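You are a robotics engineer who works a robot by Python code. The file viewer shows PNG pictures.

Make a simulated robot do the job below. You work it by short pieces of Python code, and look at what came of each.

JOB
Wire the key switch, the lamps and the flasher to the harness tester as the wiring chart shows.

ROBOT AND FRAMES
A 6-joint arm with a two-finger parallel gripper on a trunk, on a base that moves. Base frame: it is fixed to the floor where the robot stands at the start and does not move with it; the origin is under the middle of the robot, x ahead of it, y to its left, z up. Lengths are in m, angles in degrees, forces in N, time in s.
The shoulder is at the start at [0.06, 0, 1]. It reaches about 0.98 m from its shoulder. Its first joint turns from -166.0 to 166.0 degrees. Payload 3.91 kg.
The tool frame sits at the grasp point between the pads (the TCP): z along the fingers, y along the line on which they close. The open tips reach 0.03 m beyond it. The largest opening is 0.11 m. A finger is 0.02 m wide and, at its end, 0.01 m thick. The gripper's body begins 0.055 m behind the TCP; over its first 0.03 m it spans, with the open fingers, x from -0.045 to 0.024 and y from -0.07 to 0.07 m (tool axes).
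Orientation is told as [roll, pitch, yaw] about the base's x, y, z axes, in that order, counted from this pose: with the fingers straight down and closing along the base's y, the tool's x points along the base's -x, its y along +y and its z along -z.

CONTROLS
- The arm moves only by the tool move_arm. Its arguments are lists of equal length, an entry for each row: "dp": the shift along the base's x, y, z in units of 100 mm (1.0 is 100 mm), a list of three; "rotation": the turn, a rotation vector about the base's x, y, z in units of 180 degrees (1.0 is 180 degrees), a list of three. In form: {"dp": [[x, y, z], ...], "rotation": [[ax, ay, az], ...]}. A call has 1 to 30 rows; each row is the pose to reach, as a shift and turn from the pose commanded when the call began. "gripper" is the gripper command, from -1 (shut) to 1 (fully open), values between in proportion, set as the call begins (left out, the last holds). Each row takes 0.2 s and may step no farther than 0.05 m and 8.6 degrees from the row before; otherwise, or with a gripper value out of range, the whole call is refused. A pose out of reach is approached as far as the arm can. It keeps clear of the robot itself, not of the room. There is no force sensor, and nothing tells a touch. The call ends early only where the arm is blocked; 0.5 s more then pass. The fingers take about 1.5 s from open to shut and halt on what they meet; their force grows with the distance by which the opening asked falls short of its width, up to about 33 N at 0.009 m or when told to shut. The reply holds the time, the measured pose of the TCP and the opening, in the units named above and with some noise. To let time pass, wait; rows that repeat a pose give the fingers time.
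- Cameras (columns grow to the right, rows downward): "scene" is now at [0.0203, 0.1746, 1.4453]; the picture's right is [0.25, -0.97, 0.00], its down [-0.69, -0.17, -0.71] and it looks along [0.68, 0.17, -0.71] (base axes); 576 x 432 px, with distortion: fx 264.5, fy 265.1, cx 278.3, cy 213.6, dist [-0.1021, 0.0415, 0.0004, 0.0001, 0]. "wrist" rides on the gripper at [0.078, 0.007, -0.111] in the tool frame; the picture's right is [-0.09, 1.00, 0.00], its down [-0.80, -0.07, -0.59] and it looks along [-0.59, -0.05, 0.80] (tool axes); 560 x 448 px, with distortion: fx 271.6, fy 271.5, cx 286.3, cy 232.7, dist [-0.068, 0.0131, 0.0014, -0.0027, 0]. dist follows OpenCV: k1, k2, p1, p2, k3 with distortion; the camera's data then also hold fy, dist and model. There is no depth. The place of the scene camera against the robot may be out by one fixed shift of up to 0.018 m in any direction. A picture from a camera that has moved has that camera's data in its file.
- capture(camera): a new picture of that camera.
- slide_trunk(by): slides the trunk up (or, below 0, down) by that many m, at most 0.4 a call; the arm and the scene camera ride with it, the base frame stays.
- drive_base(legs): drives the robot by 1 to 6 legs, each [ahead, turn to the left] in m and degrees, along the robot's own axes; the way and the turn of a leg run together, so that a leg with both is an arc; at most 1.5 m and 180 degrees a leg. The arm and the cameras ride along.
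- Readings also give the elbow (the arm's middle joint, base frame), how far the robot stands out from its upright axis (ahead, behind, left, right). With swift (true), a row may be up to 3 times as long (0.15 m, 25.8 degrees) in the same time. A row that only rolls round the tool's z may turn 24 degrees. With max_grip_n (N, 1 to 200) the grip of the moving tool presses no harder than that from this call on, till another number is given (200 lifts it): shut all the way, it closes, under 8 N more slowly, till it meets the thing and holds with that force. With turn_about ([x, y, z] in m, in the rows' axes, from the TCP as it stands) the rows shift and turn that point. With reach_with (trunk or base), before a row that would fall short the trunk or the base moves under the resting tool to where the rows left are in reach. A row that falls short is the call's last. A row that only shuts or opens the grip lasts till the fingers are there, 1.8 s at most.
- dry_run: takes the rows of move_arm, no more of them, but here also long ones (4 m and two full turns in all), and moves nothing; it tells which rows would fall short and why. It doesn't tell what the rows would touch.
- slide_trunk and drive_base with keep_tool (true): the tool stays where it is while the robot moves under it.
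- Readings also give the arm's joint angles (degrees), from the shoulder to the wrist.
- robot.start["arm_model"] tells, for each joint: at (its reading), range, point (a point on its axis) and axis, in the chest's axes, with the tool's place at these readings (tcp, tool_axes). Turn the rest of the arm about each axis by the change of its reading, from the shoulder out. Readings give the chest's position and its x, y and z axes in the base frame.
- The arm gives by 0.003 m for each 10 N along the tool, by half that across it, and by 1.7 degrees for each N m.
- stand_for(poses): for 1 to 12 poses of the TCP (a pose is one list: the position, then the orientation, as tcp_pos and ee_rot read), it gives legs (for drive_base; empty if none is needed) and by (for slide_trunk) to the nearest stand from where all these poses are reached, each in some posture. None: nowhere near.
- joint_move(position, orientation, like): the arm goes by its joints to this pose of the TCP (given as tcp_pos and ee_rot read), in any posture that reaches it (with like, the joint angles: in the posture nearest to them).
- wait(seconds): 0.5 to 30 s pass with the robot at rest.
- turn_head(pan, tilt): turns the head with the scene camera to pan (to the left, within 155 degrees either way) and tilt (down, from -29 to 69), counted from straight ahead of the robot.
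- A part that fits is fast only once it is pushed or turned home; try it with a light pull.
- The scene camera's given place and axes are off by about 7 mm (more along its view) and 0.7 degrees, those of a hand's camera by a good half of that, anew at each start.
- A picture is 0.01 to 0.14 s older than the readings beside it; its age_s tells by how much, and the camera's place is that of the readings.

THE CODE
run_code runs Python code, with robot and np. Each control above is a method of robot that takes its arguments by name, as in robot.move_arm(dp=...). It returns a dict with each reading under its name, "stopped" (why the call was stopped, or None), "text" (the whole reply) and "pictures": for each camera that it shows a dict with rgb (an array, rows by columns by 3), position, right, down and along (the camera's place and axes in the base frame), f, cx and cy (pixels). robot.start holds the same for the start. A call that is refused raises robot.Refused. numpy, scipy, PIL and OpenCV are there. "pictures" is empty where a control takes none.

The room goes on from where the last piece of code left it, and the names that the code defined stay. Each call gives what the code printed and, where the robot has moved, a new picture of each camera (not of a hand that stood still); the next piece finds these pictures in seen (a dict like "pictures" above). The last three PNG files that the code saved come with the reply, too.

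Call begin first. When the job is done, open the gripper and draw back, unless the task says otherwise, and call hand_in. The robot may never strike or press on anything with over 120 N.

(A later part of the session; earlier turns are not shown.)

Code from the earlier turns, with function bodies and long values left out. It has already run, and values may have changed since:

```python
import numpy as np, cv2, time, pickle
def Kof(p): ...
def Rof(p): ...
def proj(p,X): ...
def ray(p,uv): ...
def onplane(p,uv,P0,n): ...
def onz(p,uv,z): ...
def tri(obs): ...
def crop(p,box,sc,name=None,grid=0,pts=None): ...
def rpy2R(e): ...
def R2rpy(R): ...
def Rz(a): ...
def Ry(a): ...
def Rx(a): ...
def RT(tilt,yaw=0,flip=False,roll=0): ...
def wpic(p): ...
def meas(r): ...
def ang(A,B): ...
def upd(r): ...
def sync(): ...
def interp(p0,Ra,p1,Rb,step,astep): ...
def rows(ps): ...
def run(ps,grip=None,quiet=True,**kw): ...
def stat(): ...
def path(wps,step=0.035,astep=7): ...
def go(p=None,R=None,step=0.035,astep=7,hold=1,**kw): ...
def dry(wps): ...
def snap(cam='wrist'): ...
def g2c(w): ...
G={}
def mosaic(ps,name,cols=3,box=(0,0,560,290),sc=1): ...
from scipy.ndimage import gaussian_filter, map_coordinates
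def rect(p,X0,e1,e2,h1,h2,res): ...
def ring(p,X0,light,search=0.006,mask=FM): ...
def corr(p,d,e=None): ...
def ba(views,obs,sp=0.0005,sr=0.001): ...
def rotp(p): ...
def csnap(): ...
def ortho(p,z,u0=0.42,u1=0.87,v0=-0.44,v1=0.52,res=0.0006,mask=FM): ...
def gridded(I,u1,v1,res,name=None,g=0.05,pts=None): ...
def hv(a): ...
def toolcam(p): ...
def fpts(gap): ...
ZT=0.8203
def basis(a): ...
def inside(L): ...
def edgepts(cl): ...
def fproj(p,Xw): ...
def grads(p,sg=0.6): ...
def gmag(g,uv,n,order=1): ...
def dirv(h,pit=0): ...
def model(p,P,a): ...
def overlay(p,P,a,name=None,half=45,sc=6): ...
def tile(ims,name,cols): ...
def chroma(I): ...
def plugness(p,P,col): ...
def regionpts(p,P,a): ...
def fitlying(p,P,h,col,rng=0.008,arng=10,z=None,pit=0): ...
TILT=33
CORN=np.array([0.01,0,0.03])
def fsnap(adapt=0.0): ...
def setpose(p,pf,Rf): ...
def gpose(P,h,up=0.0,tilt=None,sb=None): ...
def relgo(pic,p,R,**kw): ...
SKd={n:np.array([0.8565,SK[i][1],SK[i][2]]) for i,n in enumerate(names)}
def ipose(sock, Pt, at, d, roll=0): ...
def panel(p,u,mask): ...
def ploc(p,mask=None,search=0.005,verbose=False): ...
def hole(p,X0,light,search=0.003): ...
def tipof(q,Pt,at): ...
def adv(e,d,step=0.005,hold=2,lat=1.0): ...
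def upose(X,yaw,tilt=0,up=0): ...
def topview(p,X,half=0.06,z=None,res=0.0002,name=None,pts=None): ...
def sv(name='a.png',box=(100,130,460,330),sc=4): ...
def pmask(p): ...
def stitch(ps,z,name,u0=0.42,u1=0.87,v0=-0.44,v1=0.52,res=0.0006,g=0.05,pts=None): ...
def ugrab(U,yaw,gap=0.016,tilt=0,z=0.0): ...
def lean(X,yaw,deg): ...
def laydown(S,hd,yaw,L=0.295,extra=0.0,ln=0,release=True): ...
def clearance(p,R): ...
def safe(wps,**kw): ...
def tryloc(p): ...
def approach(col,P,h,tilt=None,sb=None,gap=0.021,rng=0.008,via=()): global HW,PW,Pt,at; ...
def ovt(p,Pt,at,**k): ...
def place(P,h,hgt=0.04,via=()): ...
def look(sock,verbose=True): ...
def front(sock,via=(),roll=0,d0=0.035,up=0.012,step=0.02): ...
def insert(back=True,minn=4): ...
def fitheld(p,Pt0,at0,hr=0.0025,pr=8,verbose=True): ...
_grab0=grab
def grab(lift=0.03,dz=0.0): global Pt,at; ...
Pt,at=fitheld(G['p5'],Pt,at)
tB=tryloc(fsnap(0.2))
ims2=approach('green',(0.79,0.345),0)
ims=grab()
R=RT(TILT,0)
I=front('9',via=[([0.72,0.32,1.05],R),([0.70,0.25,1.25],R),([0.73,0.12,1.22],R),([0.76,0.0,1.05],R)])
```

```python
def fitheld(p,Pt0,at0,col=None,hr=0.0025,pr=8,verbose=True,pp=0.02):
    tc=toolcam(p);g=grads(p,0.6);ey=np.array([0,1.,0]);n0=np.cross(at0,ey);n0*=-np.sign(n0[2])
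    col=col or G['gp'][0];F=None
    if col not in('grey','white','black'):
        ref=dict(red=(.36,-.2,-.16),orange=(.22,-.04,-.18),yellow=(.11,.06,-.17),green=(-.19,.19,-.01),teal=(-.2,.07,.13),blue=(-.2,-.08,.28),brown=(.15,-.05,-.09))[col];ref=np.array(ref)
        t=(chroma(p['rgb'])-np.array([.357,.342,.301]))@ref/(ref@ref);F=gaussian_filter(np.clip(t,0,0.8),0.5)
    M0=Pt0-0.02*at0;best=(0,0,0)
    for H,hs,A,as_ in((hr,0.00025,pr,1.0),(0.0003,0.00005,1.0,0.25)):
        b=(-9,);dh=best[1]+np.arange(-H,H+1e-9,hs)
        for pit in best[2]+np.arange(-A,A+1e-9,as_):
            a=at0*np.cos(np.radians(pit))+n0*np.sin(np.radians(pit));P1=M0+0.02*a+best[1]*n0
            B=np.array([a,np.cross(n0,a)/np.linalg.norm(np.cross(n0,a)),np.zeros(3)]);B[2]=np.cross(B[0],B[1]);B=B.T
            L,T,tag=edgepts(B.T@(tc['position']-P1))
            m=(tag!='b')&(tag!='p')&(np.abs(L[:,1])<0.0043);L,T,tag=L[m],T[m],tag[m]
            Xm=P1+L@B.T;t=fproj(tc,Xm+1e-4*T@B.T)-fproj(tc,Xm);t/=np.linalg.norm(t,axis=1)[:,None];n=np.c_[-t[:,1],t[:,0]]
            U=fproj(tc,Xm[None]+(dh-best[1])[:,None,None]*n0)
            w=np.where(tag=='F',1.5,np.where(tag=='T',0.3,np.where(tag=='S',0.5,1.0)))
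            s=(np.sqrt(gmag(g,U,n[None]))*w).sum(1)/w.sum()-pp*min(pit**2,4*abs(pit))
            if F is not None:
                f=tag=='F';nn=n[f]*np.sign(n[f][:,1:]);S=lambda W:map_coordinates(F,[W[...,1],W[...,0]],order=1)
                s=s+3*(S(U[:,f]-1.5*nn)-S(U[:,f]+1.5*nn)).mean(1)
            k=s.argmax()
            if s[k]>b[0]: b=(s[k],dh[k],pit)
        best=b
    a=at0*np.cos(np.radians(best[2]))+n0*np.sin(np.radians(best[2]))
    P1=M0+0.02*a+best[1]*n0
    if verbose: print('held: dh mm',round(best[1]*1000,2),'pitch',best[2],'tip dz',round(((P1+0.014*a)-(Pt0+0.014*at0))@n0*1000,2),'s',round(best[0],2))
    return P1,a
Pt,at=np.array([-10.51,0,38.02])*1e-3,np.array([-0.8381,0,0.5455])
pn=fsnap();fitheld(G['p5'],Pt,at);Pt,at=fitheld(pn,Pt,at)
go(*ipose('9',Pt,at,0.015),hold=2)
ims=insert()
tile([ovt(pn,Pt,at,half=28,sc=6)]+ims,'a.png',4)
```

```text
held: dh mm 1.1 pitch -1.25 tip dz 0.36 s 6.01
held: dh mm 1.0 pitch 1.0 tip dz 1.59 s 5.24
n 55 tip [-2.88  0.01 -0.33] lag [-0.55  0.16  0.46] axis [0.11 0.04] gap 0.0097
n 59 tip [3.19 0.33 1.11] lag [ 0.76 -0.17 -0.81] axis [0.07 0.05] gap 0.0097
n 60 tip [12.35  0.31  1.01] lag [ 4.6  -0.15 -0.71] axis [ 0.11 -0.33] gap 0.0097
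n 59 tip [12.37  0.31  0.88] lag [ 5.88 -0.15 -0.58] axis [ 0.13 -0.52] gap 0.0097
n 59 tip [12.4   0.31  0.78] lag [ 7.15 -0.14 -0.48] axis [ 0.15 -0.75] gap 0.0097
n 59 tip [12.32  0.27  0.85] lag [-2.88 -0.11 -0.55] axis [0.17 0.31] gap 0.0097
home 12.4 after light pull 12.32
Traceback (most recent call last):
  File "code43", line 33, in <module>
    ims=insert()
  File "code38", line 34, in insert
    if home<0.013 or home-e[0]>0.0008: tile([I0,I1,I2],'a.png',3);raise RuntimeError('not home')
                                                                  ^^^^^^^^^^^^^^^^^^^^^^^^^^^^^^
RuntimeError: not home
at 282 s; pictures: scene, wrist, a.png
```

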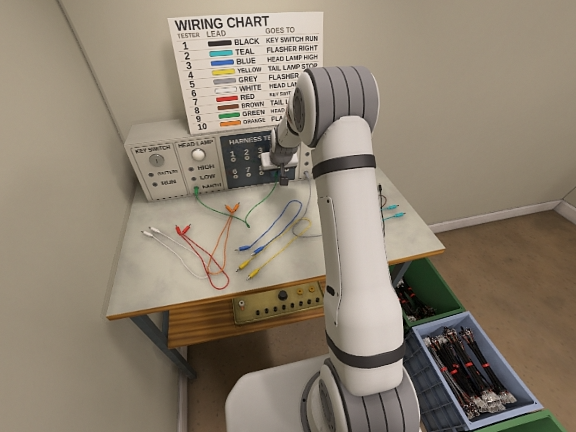

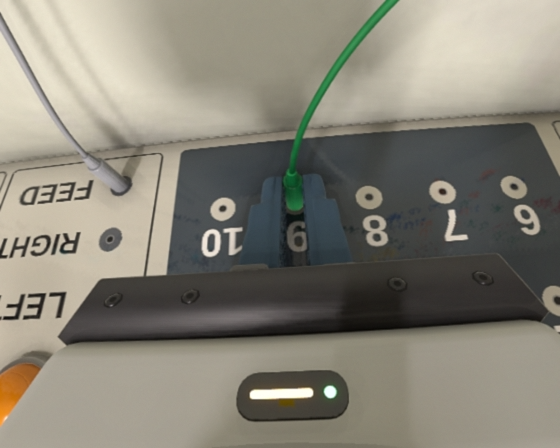

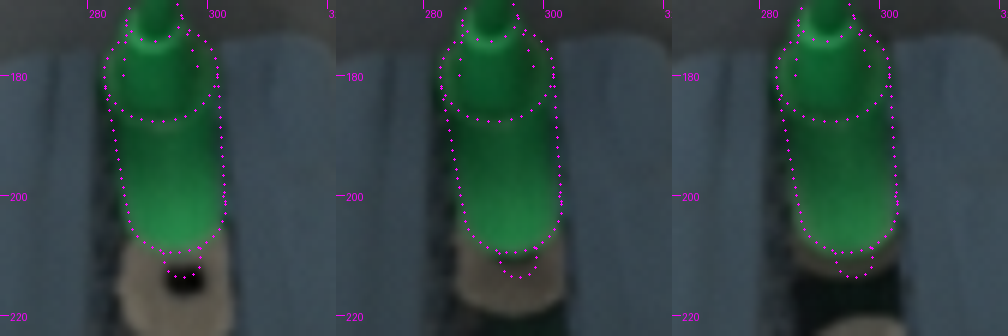

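```python
def release(sock):
    go(grip=g2c(0.02),hold=4)
    Z=-G['R'][:,2]
    go(G['p']+0.03*Z+[0.002,0,0],step=0.008,hold=0);go(G['p']+0.05*Z,step=0.02,hold=2)
    q=ploc(fsnap(0.2));G['qlast']=q
    return overlay(q,SKd[sock],dirv(0),half=28,sc=6)
def insert(minn=4):
    sock=G['sock'];q,e=look(sock,False);assert q['n']>=minn
    adv(e,0.005);q,e=look(sock,False);assert q['n']>=minn
    for k in range(3):
        adv(e,0.004);q,e=look(sock);assert q['n']>=minn
        if np.abs(e[1:]).max()<0.00045: break
    I0=ovt(q,Pt,at,half=28,sc=6);lag0=q['lag'].copy();l0=lag0[0]
    adv(e,-0.005,step=0.002,lat=0.5);q,e=look(sock)
    I1=ovt(q,Pt,at,half=28,sc=6)
    if q['lag'][0]-l0>0.0022:
        go(G['p']+[-0.012,0,0],step=0.003);tile([I0,I1],'a.png',2);raise RuntimeError('missed')
    dep=lambda e:e[0]+2.1*e[2]
    rel=-(q['lag']-lag0)*0.7
    go(G['p']+[0.0144+0.0028-dep(e)-(q['lag'][0]-l0),rel[1],rel[2]],step=0.002,hold=3);q,e=look(sock)
    for k in range(5):
        e0=e;go(G['p']+[0.0013,0,0],step=0.002,hold=2);q,e=look(sock)
        if e[0]-e0[0]<0.0003 and dep(e)>0.0135: break
        if q['lag'][0]-l0>0.0065: break
    I2=ovt(q,Pt,at,half=28,sc=6);home=e[0];dp=dep(e)
    go(G['p']+[-(q['lag'][0]-l0)-0.0022,0,0],step=0.002,hold=2);q,e=look(sock,False)
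    print('home',round(home*1000,2),'corrected',round(dp*1000,2),'after light pull',round(e[0]*1000,2),'lag',round((q['lag'][0]-l0)*1000,2))
    go(G['p']+[0.0045,0,0],step=0.002,hold=1);go(G['p']+[-0.0025,0,0],step=0.002,hold=1)
    if dp<0.0132 or home-e[0]>0.0008: tile([I0,I1,I2],'a.png',3);raise RuntimeError('not home')
    return [I0,I2,release(sock)]
I=release('9')
safe([([0.72,0.06,1.0],RT(25,-15))]);q=ploc(fsnap(0.2))
ims=[I]+[overlay(q,SKd[s_],dirv(0),half=28,sc=6) for s_ in('9','FEED')]
r=robot.slide_trunk(by=-0.07);upd(r);print(r['text']);G['p']=G['p']+[0,0,-0.07];stat()
safe([([0.68,0.2,1.0],RT(0)),([0.63,0.35,1.0],RT(-10))]);tA=fsnap(0.4)
safe([([0.74,0.30,1.0],RT(-3))]);tB=fsnap(0.4);stat()
tile(ims,'a.png',3)
stitch([tA,tB],0.824,'b.png',0.44,0.86,0.0,0.5,0.0005)
```

```text
time: 288.1
tcp_pos: [0.6156, 0.38, 0.9317]
ee_rot: [-0.2, -25.0, 11.8]
finger_gap: 0.0195
joint angles: [-9.7, 20.8, 0.0, 103.6, -18.8, 34.0, 38.4]
elbow: [0.2696, 0.1667, 1.2958]
trunk travel left (down, up): [-0.358, 0.252]
robot x, y, heading: [0.0722, 0.0352, 26.8]
stands out: [0.666, 0.26, 0.263, 0.263]
chest position: [0.0727, 0.0352, 0.9336]
chest axes: [[0.892, 0.452, -0.0002], [-0.452, 0.892, -0.0001], [0.0002, 0.0002, 1.0]]
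head pan, tilt: [-12.0, 45.0]
t 288.1 p [0.7208 0.0612 0.9317] err mm [0.4456 1.304  1.5186] rot [-0.12  0.05 -0.07] gap 0.0195 q [-9.7, 20.8, 0.0, 103.6, -18.8, 34.0, 38.4]
t 292.1 p [0.7399 0.3007 1.0005] err mm [-0.4214  0.5676  0.136 ] rot [-0.07  0.05  0.06] gap 0.0195 q [-26.2, 45.2, 0.0, 48.2, 1.3, 89.4, 26.2]
at 292 s; pictures: scene, wrist, a.png, b.png
```

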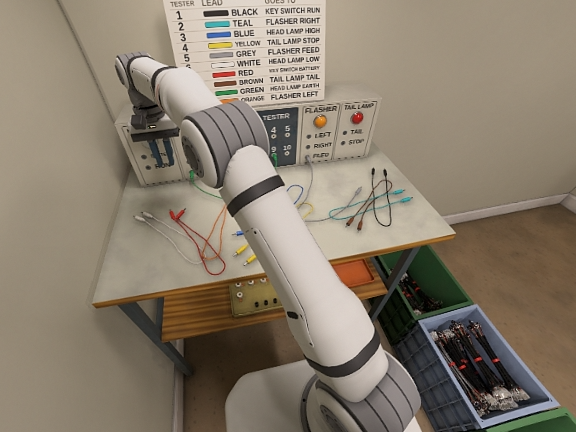

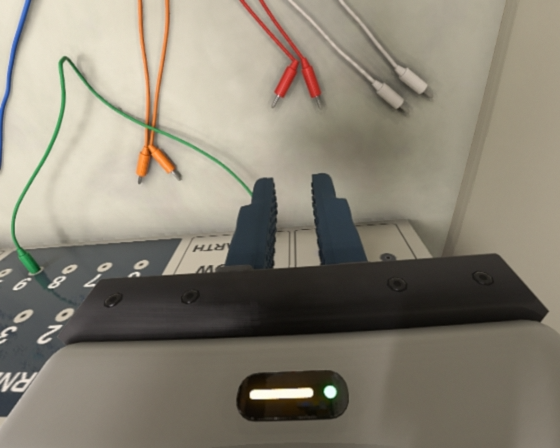

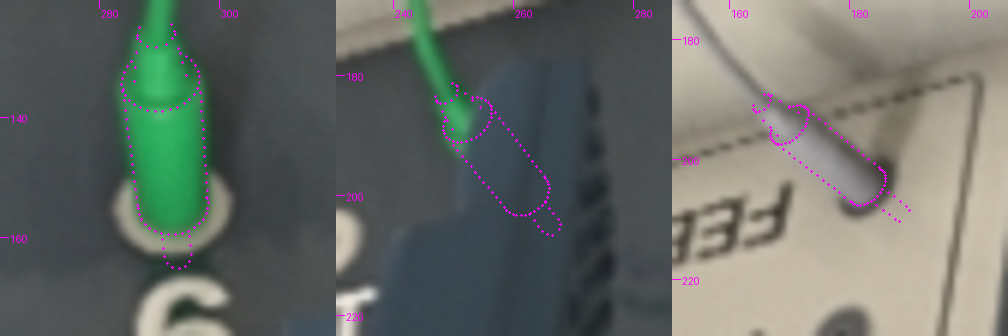

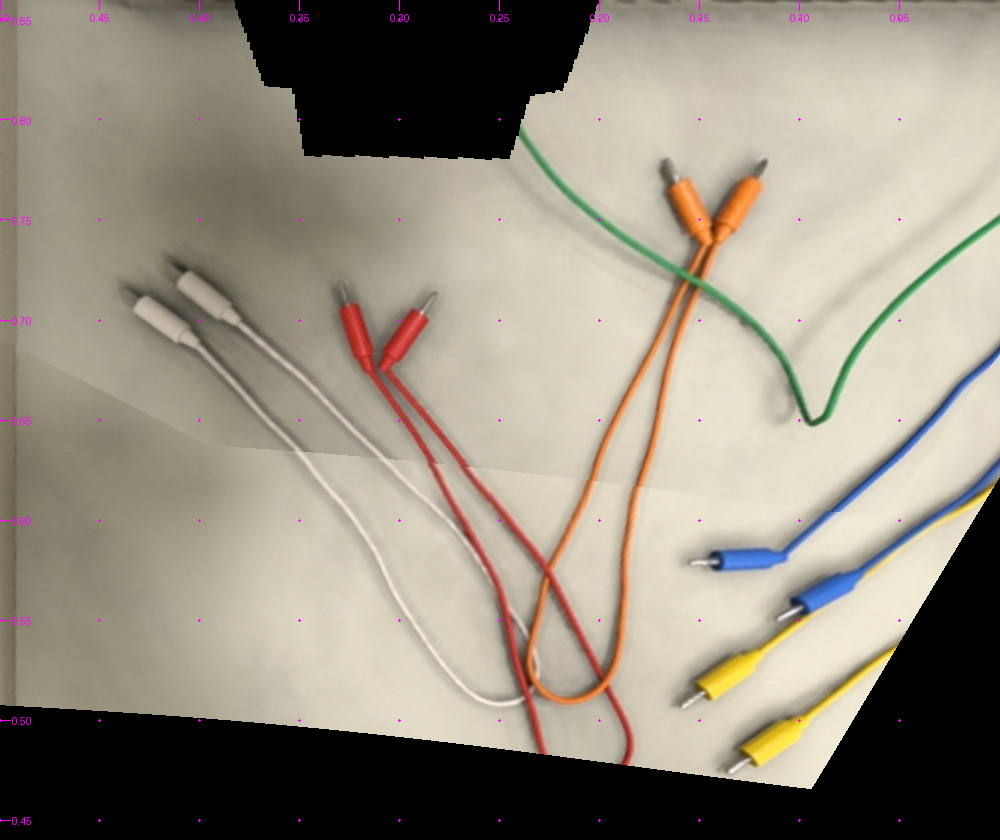

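```python
ims=approach('white',(0.721,0.407),50,gap=0.017)
tile(ims,'a.png',2)
```

```text
{'wall': 0.072, 'panel': 0.104, 'table': 0.057}
hover [0.7204 0.4089 0.8253] 55.6 0.35 n None
low   [0.7205 0.4069 0.8253] 51.3 0.53 n None
at 296 s; pictures: scene, wrist, a.png
```

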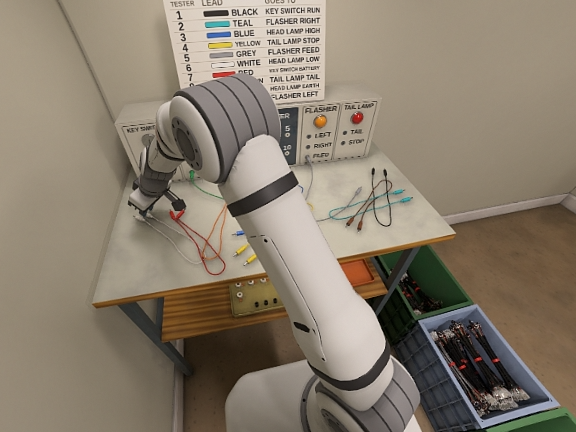

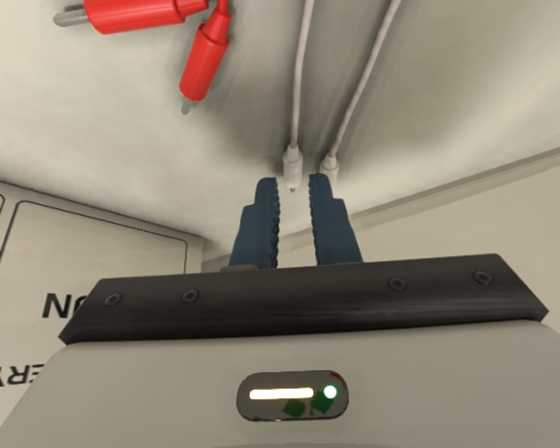

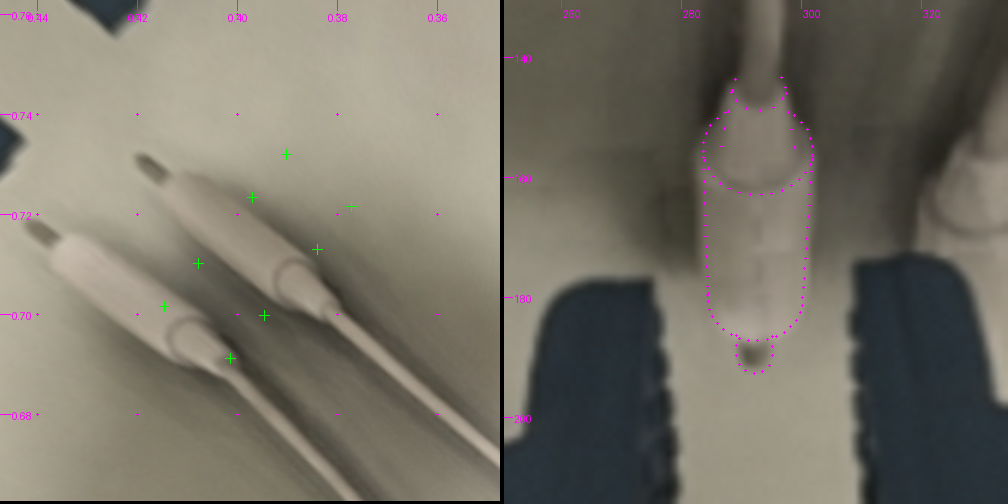

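```python
def grab(lift=0.03,dz=0.0,side=0.0):
    global Pt,at
    col,tilt,sb=G['gp'];gp,gR=gpose(PW,HW,dz,tilt,sb)
    if side:
        o=side*hv(HW+90);relgo(G['p2'],gp+o+[0,0,0.013],gR,hold=1);relgo(G['p2'],gp+o+[0,0,0.0007],gR,step=0.004,hold=1)
    relgo(G['p2'],gp,gR,step=0.005,hold=4)
    p3=ploc(fsnap());P3,h3,s_=fitlying(p3,PW,HW,col,0.002,3)
    Pt,at=p3['fR'].T@(P3-p3['fp']),p3['fR'].T@dirv(h3)
    print('down ',P3,round(h3,1),round(s_,2),'corner z',round(((p3['fp']+p3['fR']@CORN)[2]-ZT)*1000,2),'Pt',(Pt*1000).round(2),at,'n',p3.get('n'))
    I0=ovt(p3,Pt,at,half=32,sc=7)
    Pt[1]=0;at[1]=0;at/=np.linalg.norm(at)
    go(grip=-1,hold=4);print('gap',G['gap'])
    go(G['p']+[0,0,lift],step=0.01,hold=2);p5=fsnap();G['p5']=p5;G['P0']=(Pt.copy(),at.copy())
    if tilt is None: Pt,at=fitheld(p5,Pt,at)
    assert 0.0085<G['gap']<0.0105
    return [I0,ovt(p5,Pt,at,half=32,sc=7)]
ims=grab(side=-0.002)
I=front('6',via=[([0.70,0.36,0.98],RT(TILT,30)),([0.74,0.2,1.0],RT(TILT,10))])
fitheld(fsnap(),*G['P0'])
tile(ims+[I],'a.png',3)
```

```text
down  [0.721  0.4054 0.8253] 51.3 0.67 corner z 1.4 Pt [-10.8   -1.28  39.25] [-0.8378 -0.006   0.5459] n 0
gap 0.0097
held: dh mm 0.85 pitch -0.5 tip dz 0.55 s 3.2
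n 48 tip [-14.61  -0.29   0.32] lag [-0.37  0.45  0.14] axis [-0.01  0.15] gap 0.0097
hole (array([ 0.    , -0.    , -0.0002]), 0.8716413378715515) q [-12.4, 30.0, 0.0, 95.8, -18.7, 22.1, 27.7] {'wall': 0.308, 'panel': 0.028, 'table': 0.11}
held: dh mm 0.45 pitch 1.0 tip dz 1.04 s 5.51
at 308 s; pictures: scene, wrist, a.png
```

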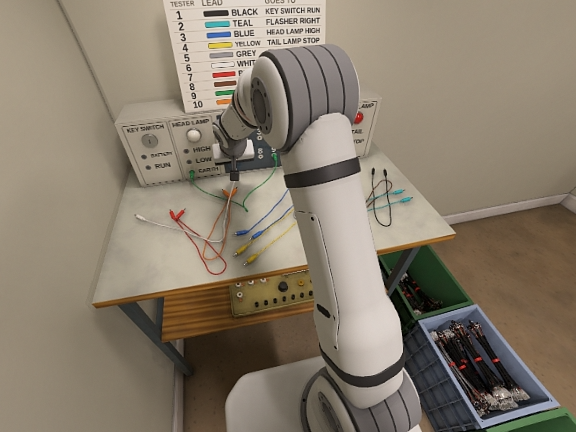

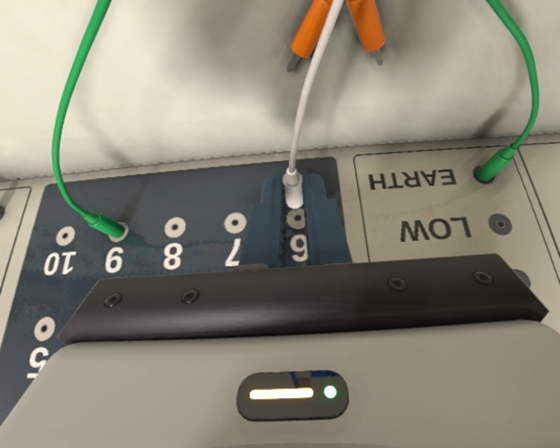

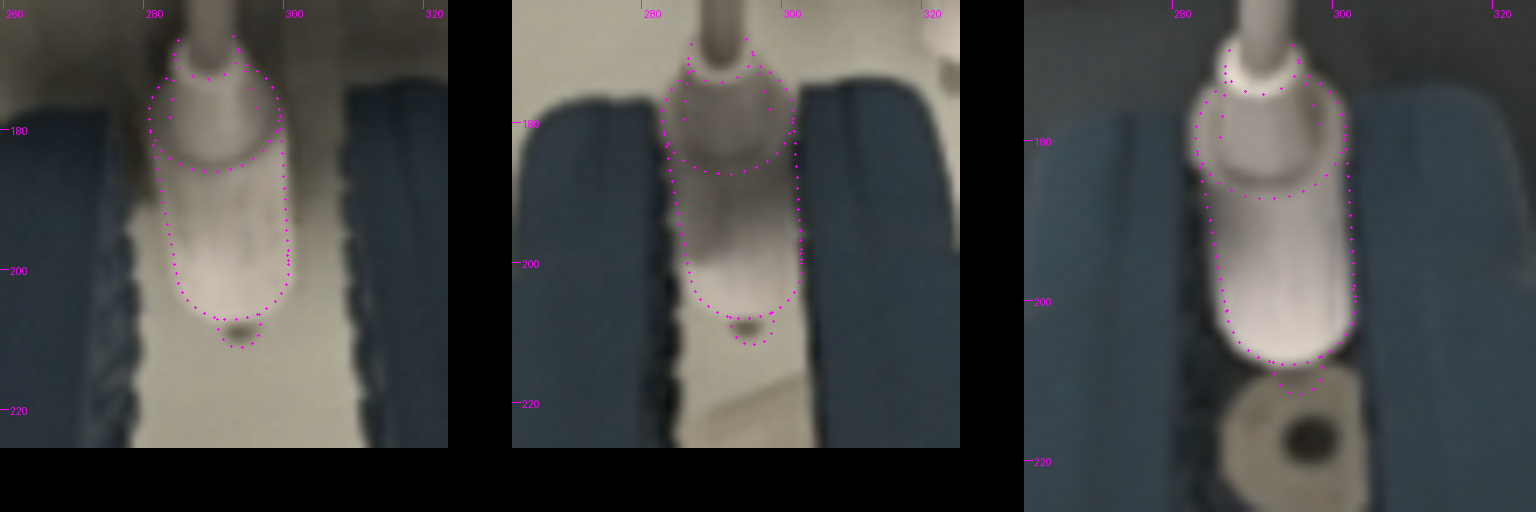

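```python
ims=insert()
def survey(spots,box,name='b.png',res=0.0005,z=1.0):
    ps=[]
    for u,v in spots:
        safe([(np.r_[G['p'][:2],max(z,G['p'][2])],G['R'])] if G['p'][2]<z-0.04 else [],hold=0) if G['p'][2]<z-0.04 else None
        safe([([u,v,z],RT(-8 if u<0.7 else 0))],hold=3);ps.append(fsnap(0.2))
    G['sv']=ps
    return stitch(ps,0.824,name,*box,res=res)
tile(ims,'a.png',3)
survey([(0.74,0.30),(0.63,0.37)],(0.44,0.86,0.0,0.5),res=0.0006)
```

```text
n 51 tip [-4.5   0.03  0.28] lag [-0.23  0.46  0.23] axis [0.   0.16] gap 0.0097
n 52 tip [3.84 0.33 0.37] lag [ 0.93  0.15 -0.  ] axis [0.09 0.11] gap 0.0097
n 56 tip [12.74  0.33  0.38] lag [3.46 0.37 0.15] axis [ 0.02 -0.06] gap 0.0097
n 55 tip [13.7   0.31  0.34] lag [3.8  0.39 0.19] axis [-0.03 -0.33] gap 0.0097
n 55 tip [13.71  0.32  0.32] lag [5.08 0.38 0.21] axis [-0.04 -0.34] gap 0.0097
home 13.71 corrected 14.38 after light pull 13.61 lag -2.09
at 329 s; pictures: scene, wrist, a.png, b.png
```

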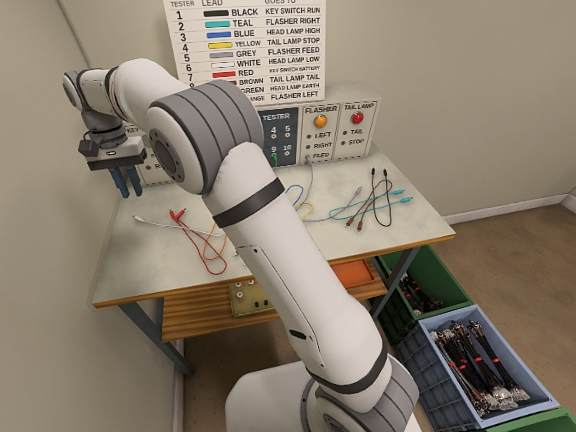

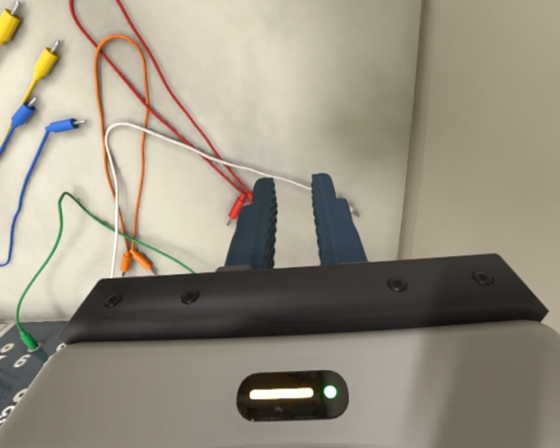

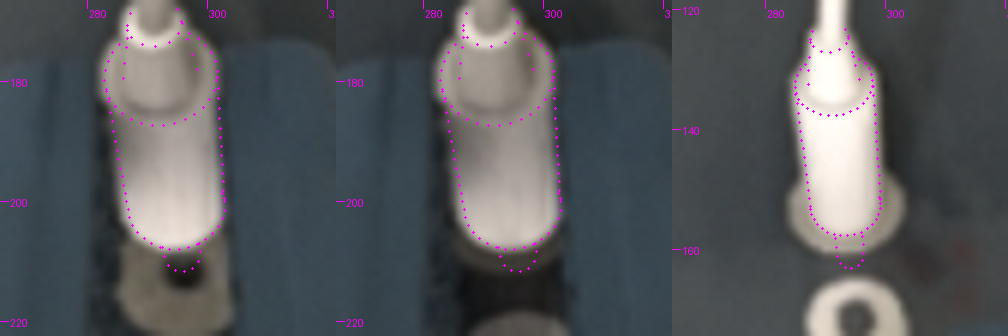

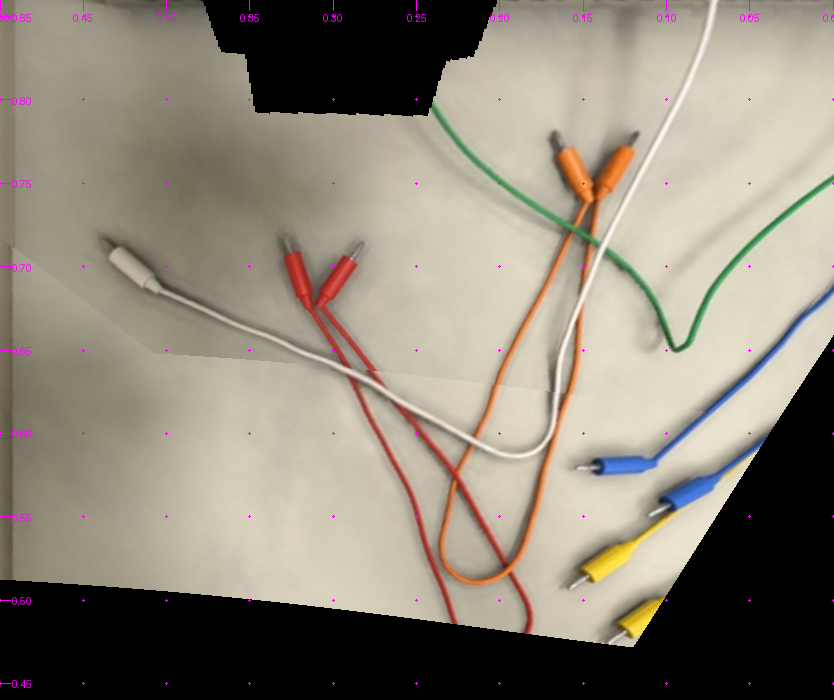

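```python
ims=approach('white',(0.709,0.430),49)
ims=ims[1:]+grab()
R=RT(TILT,0)
I=front('LOW',via=[([0.69,0.38,1.0],RT(TILT,35)),([0.70,0.28,1.2],RT(TILT,10)),([0.75,0.26,1.05],R)])
fitheld(fsnap(),*G['P0'])
tile(ims[1:]+[I],'a.png',3)
```

```text
{'wall': 0.048, 'panel': 0.117, 'table': 0.057}
hover [0.7078 0.4317 0.8253] 52.8 0.38 n None
low   [0.7078 0.4302 0.8253] 49.6 0.63 n None
down  [0.7069 0.4293 0.8253] 49.8 0.7 corner z 0.71 Pt [-10.42  -0.47  38.13] [-0.839   0.0027  0.5441] n 1
gap 0.0094
held: dh mm 0.75 pitch -0.5 tip dz 0.45 s 3.55
n 47 tip [-14.09   0.71  -0.55] lag [-0.76 -0.54  0.43] axis [ 0.27 -0.13] gap 0.0094
hole (array([ 0., -0., -0.]), 0.887586236000061) q [-25.6, 35.5, 0.0, 83.6, -25.9, 32.9, 43.7] {'wall': 0.166, 'panel': 0.027, 'table': 0.124}
held: dh mm 0.4 pitch 1.25 tip dz 1.14 s 4.77
at 346 s; pictures: scene, wrist, a.png
```

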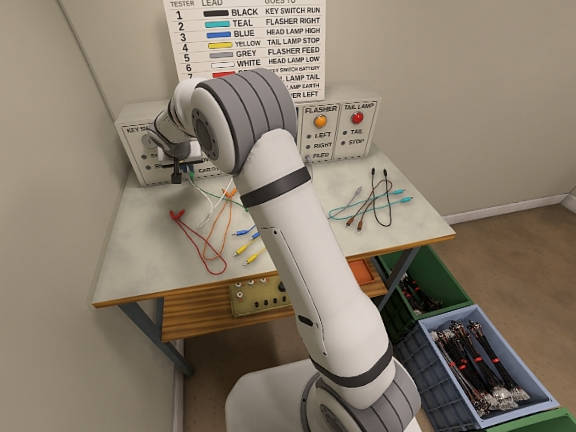

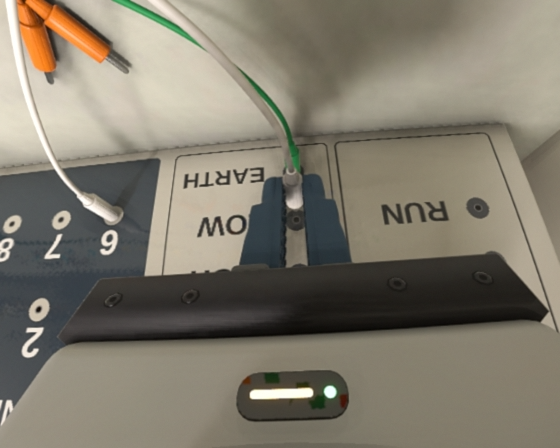

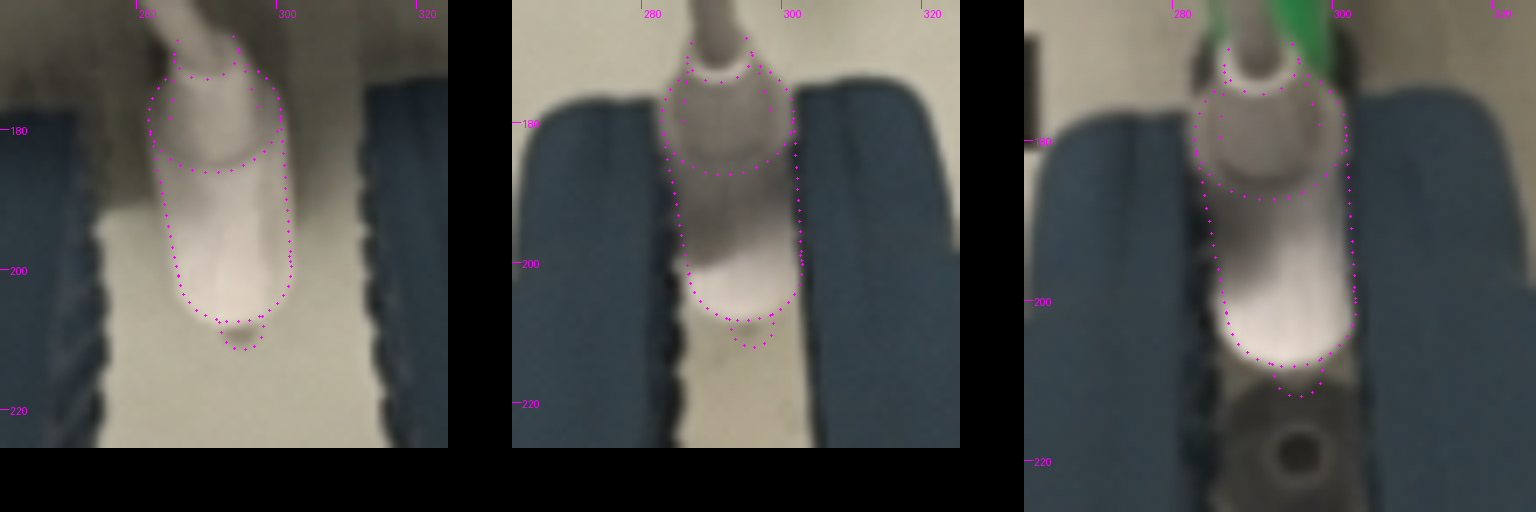

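```python
Pt[1]=-0.00025
ims=insert();tile(ims,'a.png',3)
safe([([0.70,0.2,1.03],RT(15))],hold=0)
survey([(0.74,-0.2),(0.74,-0.33),(0.62,-0.33),(0.62,-0.2)],(0.44,0.86,-0.46,0.0),res=0.0005)
```

```text
n 47 tip [-3.74  0.14 -0.06] lag [-0.8   0.17  0.4 ] axis [ 0.26 -0.11] gap 0.0094
n 47 tip [3.79 0.12 0.5 ] lag [ 0.41  0.12 -0.13] axis [ 0.36 -0.15] gap 0.0094
n 48 tip [12.53  0.14  0.52] lag [2.81 0.13 0.22] axis [ 0.25 -0.51] gap 0.0094
n 48 tip [13.63  0.16  0.53] lag [3.01 0.12 0.21] axis [ 0.2 -0.5] gap 0.0094
n 48 tip [13.67  0.16  0.53] lag [4.27 0.12 0.21] axis [ 0.17 -0.71] gap 0.0094
home 13.67 corrected 14.78 after light pull 13.61 lag -2.14
at 369 s; pictures: scene, wrist, a.png, b.png
```

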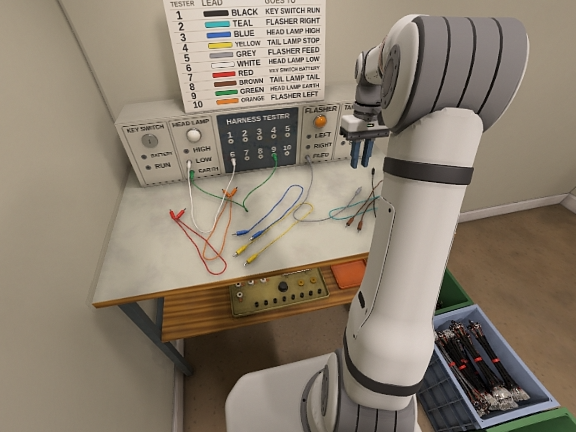

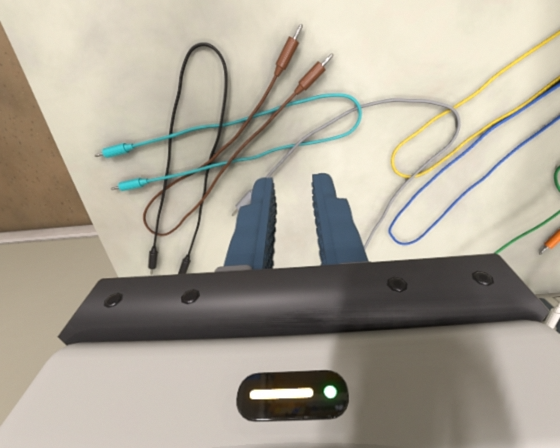

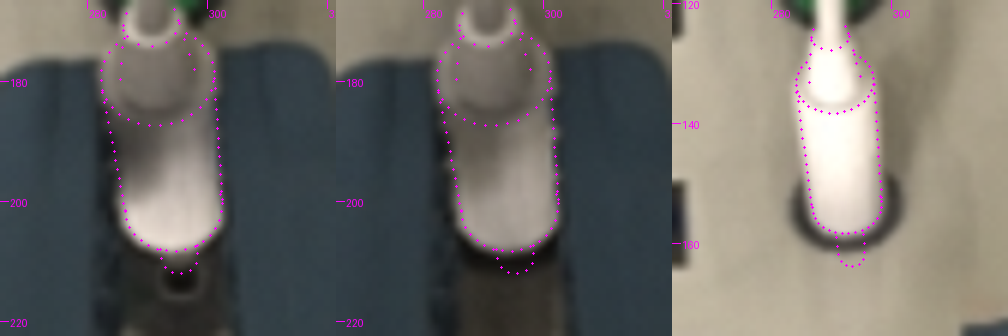

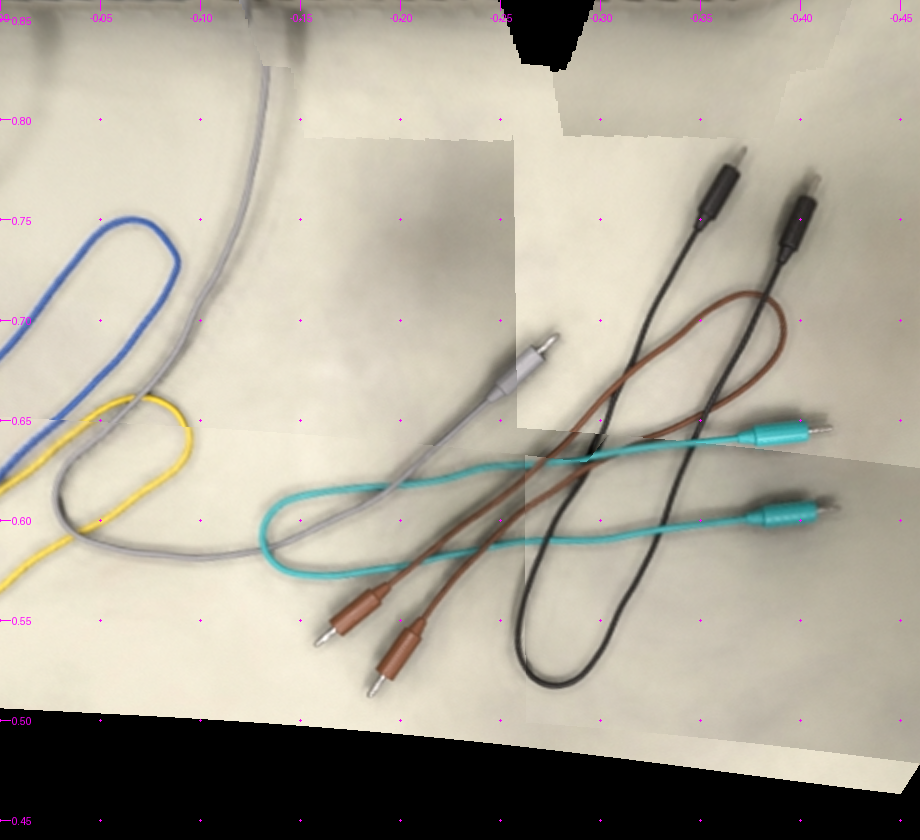

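```python
safe([upose([0.5175,-0.279],-95,0,0.08)],hold=0)
I=ugrab([0.5175,-0.279],-95)
safe([([0.55,-0.27,0.98],RT(0,-95))],step=0.012,hold=2);a=fsnap()
safe([([0.60,-0.25,1.10],RT(0,-95))],step=0.012,hold=2);a2=fsnap()
safe([([0.62,-0.25,1.21],RT(0,-95))],step=0.012,hold=5);stat()
tile([crop(x,(0,0,560,280),1.4) for x in(a,a2)],'a.png',2)
```

```text
gap 0.0021
t 389.9 p [ 0.6193 -0.2507  1.2104] err mm [-0.7    -0.7406  0.4   ] rot [-0.21 -0.08  0.07] gap 0.0018 q [27.4, 22.6, 0.0, 53.5, -0.2, 103.8, 67.6]
at 390 s; pictures: scene, wrist, a.png
```

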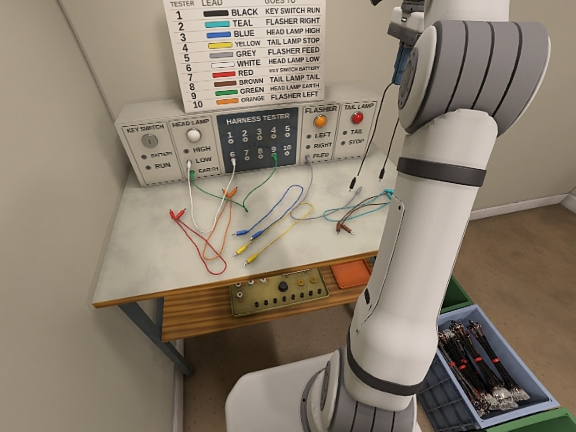

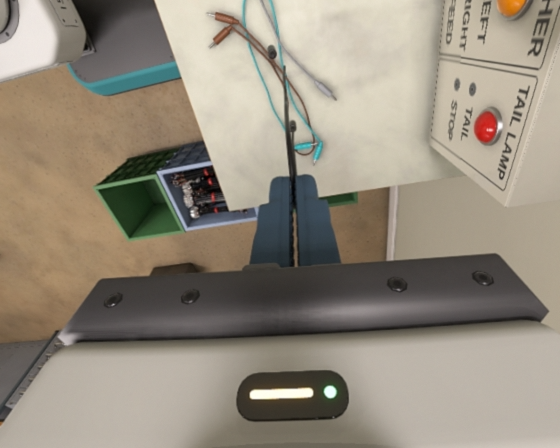

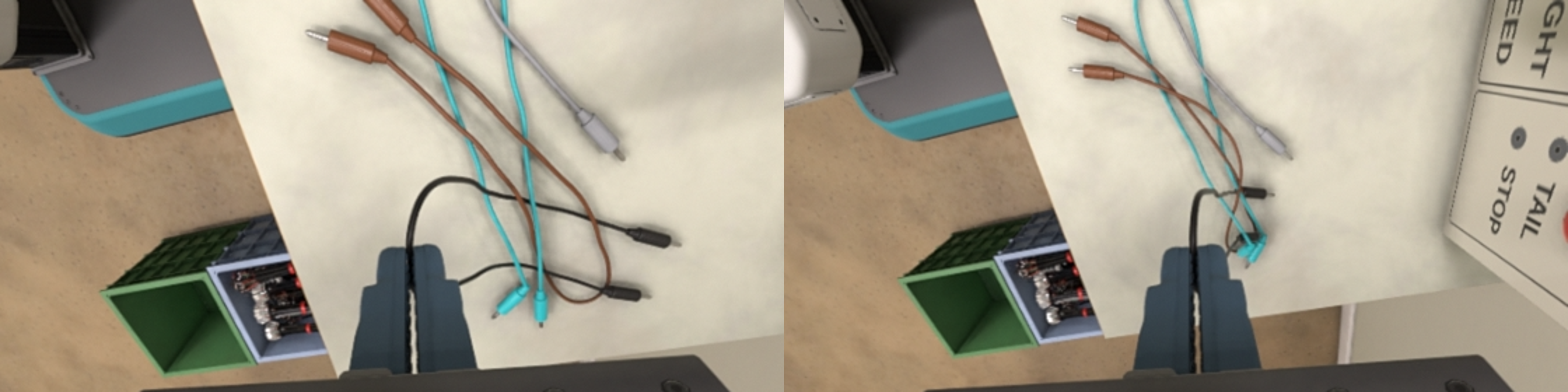

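```python
safe([lean([0.64,0.0,1.19],0,10),lean([0.68,0.28,1.18],90,30)],step=0.02,astep=5,hold=3)
laydown([0.80,0.39],180,90,ln=50,extra=0.02)
survey([(0.62,0.33),(0.75,0.29)],(0.44,0.86,0.0,0.5),res=0.0006)
```

```text
would fall short: row 2 (row 2: joint 6 at its end (1 is at the shoulder); short by 0.11 m and 107.0 degrees; another posture of the arm reaches the last pose; with reach_with the robot looks for a place from which the rows are in reach)
Traceback (most recent call last):
  File "code51", line 2, in <module>
    safe([lean([0.64,0.0,1.19],0,10),lean([0.68,0.28,1.18],90,30)],step=0.02,astep=5,hold=3)
    ~~~~^^^^^^^^^^^^^^^^^^^^^^^^^^^^^^^^^^^^^^^^^^^^^^^^^^^^^^^^^^^^^^^^^^^^^^^^^^^^^^^^^^^^
  File "code36", line 13, in safe
    if 'every row' not in d: print(d); raise RuntimeError('dry')
                                       ^^^^^^^^^^^^^^^^^^^^^^^^^
RuntimeError: dry
at 393 s; pictures: scene, wrist
```

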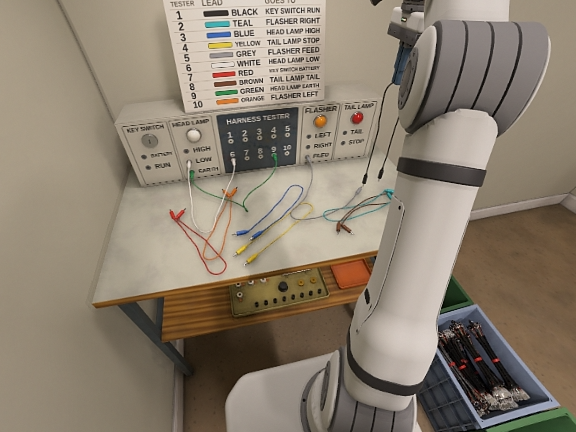

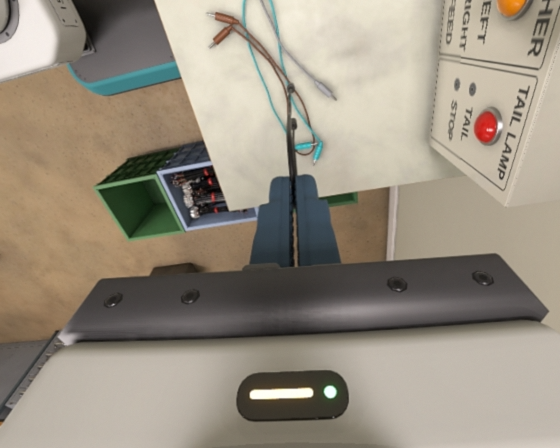

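```python
safe([lean([0.64,0.0,1.19],0,10)],step=0.02,astep=5,hold=0)
safe([lean([0.68,0.28,1.18],90,30)],step=0.02,astep=5,hold=3)
laydown([0.80,0.39],180,90,ln=50,extra=0.02)
survey([(0.62,0.33),(0.75,0.29)],(0.44,0.86,0.0,0.5),res=0.0006)
```

```text
at 427 s; pictures: scene, wrist, b.png
```

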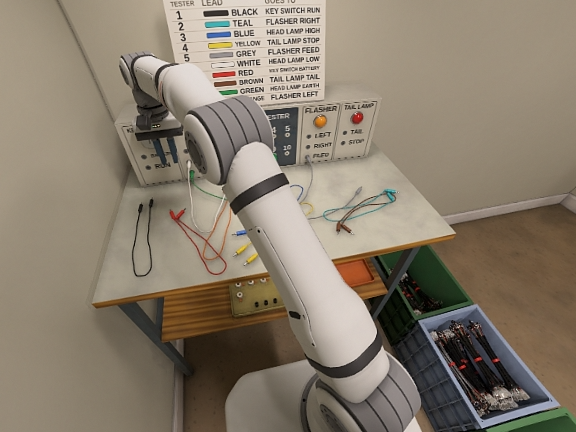

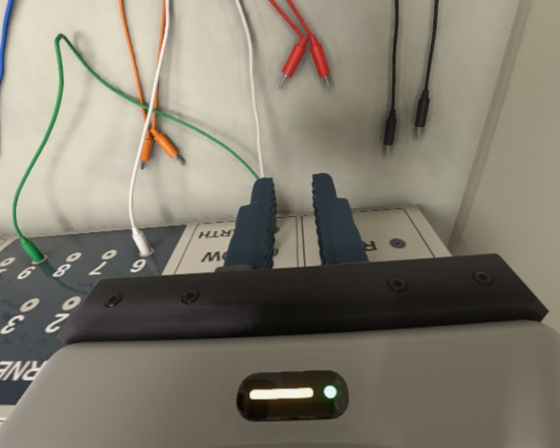

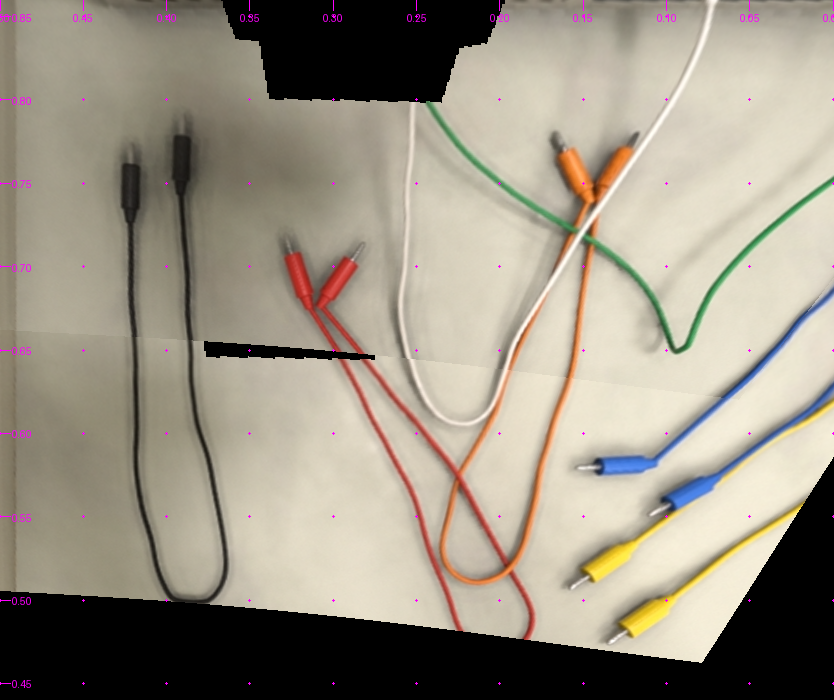

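```python
def pick(col,P,h,**k):
    side=k.pop('side',0.0)
    ims=approach(col,P,h,**k);ims=ims[1:]+grab(side=side);Pt[1]=-0.00025
    return ims[1:]
ims=pick('black',(0.776,0.391),0,gap=0.019)
R=RT(TILT,0)
I=front('1',via=[([0.73,0.37,1.02],R),([0.73,0.22,1.08],R),([0.75,0.13,1.02],R)])
fitheld(fsnap(),*G['P0'])
tile(ims+[I],'a.png',3)
```

```text
{'wall': 0.034, 'panel': 0.109, 'table': 0.057}
hover [0.776  0.3911 0.8253] -2.0 1.22 n 12
low   [0.775  0.3906 0.8253] -1.7 0.95 n None
down  [0.7745 0.3911 0.8253] -1.6 0.7 corner z 1.01 Pt [-10.97  -0.01  38.81] [-0.8396  0.0053  0.5432] n 1
gap 0.0093
held: dh mm 1.75 pitch -1.25 tip dz 1.01 s 5.45
n 91 tip [-14.4   -0.43  -0.14] lag [-0.39  0.55  0.31] axis [-0.17 -0.19] gap 0.0093
hole (array([ 0.    , -0.    , -0.0002]), 0.8846752047538757) q [-12.4, 25.7, 0.0, 91.2, -13.9, 30.5, 22.5] {'wall': 0.308, 'panel': 0.029, 'table': 0.177}
held: dh mm 1.2 pitch 0.0 tip dz 1.2 s 4.14
at 441 s; pictures: scene, wrist, a.png
```

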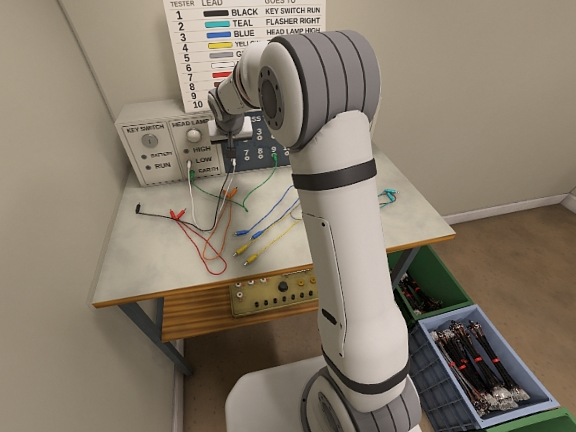

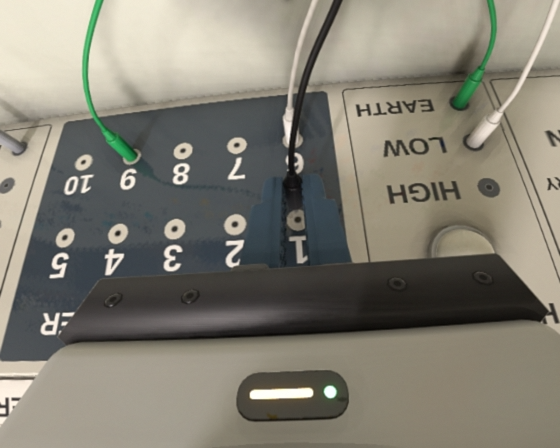

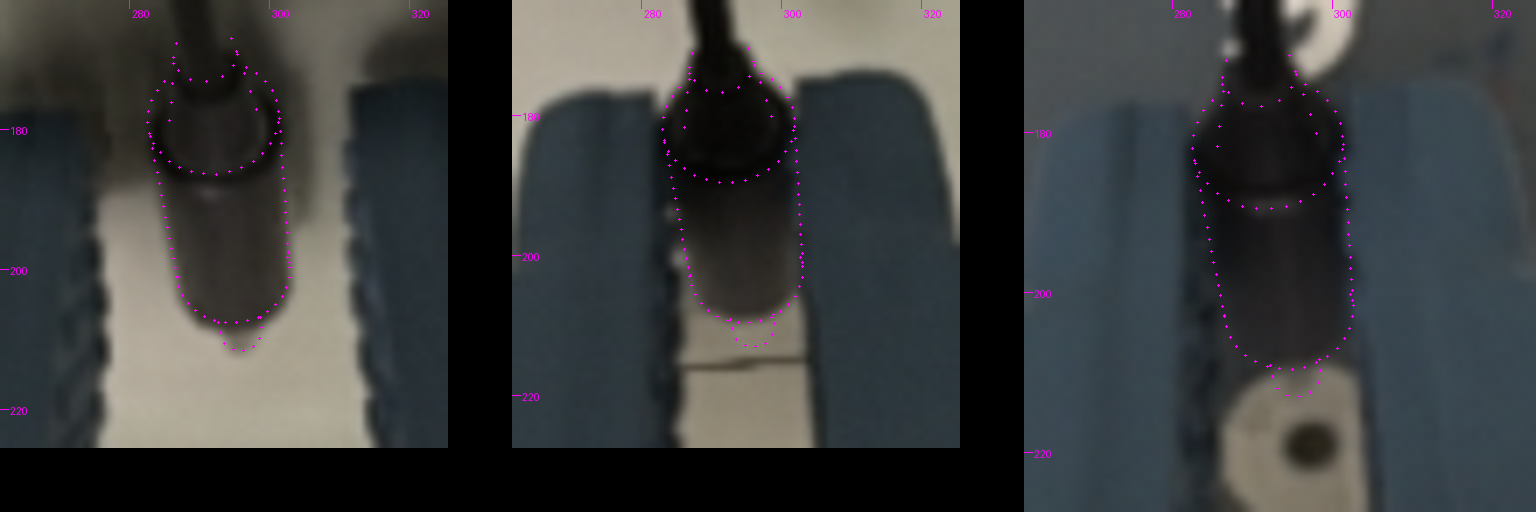

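```python
ims=insert();tile(ims,'a.png',3)
survey([(0.75,0.30)],(0.62,0.86,0.1,0.5),res=0.0005)
```

```text
n 91 tip [-3.7   0.57  0.01] lag [-0.46  0.39  0.58] axis [-0.16 -0.2 ] gap 0.0093
n 91 tip [-4.05  0.12 -0.13] lag [-0.42  0.26  0.71] axis [-0.17 -0.2 ] gap 0.0093
n 91 tip [3.81 0.02 0.82] lag [ 0.77  0.31 -0.18] axis [-0.19 -0.29] gap 0.0093
n 93 tip [11.79 -0.01  0.84] lag [3.27 0.31 0.42] axis [-0.16 -0.68] gap 0.0093
n 93 tip [11.92 -0.01  0.82] lag [4.44 0.31 0.44] axis [-0.06 -0.94] gap 0.0093
home 11.92 corrected 13.65 after light pull 11.83 lag -2.11
at 456 s; pictures: scene, wrist, a.png, b.png
```

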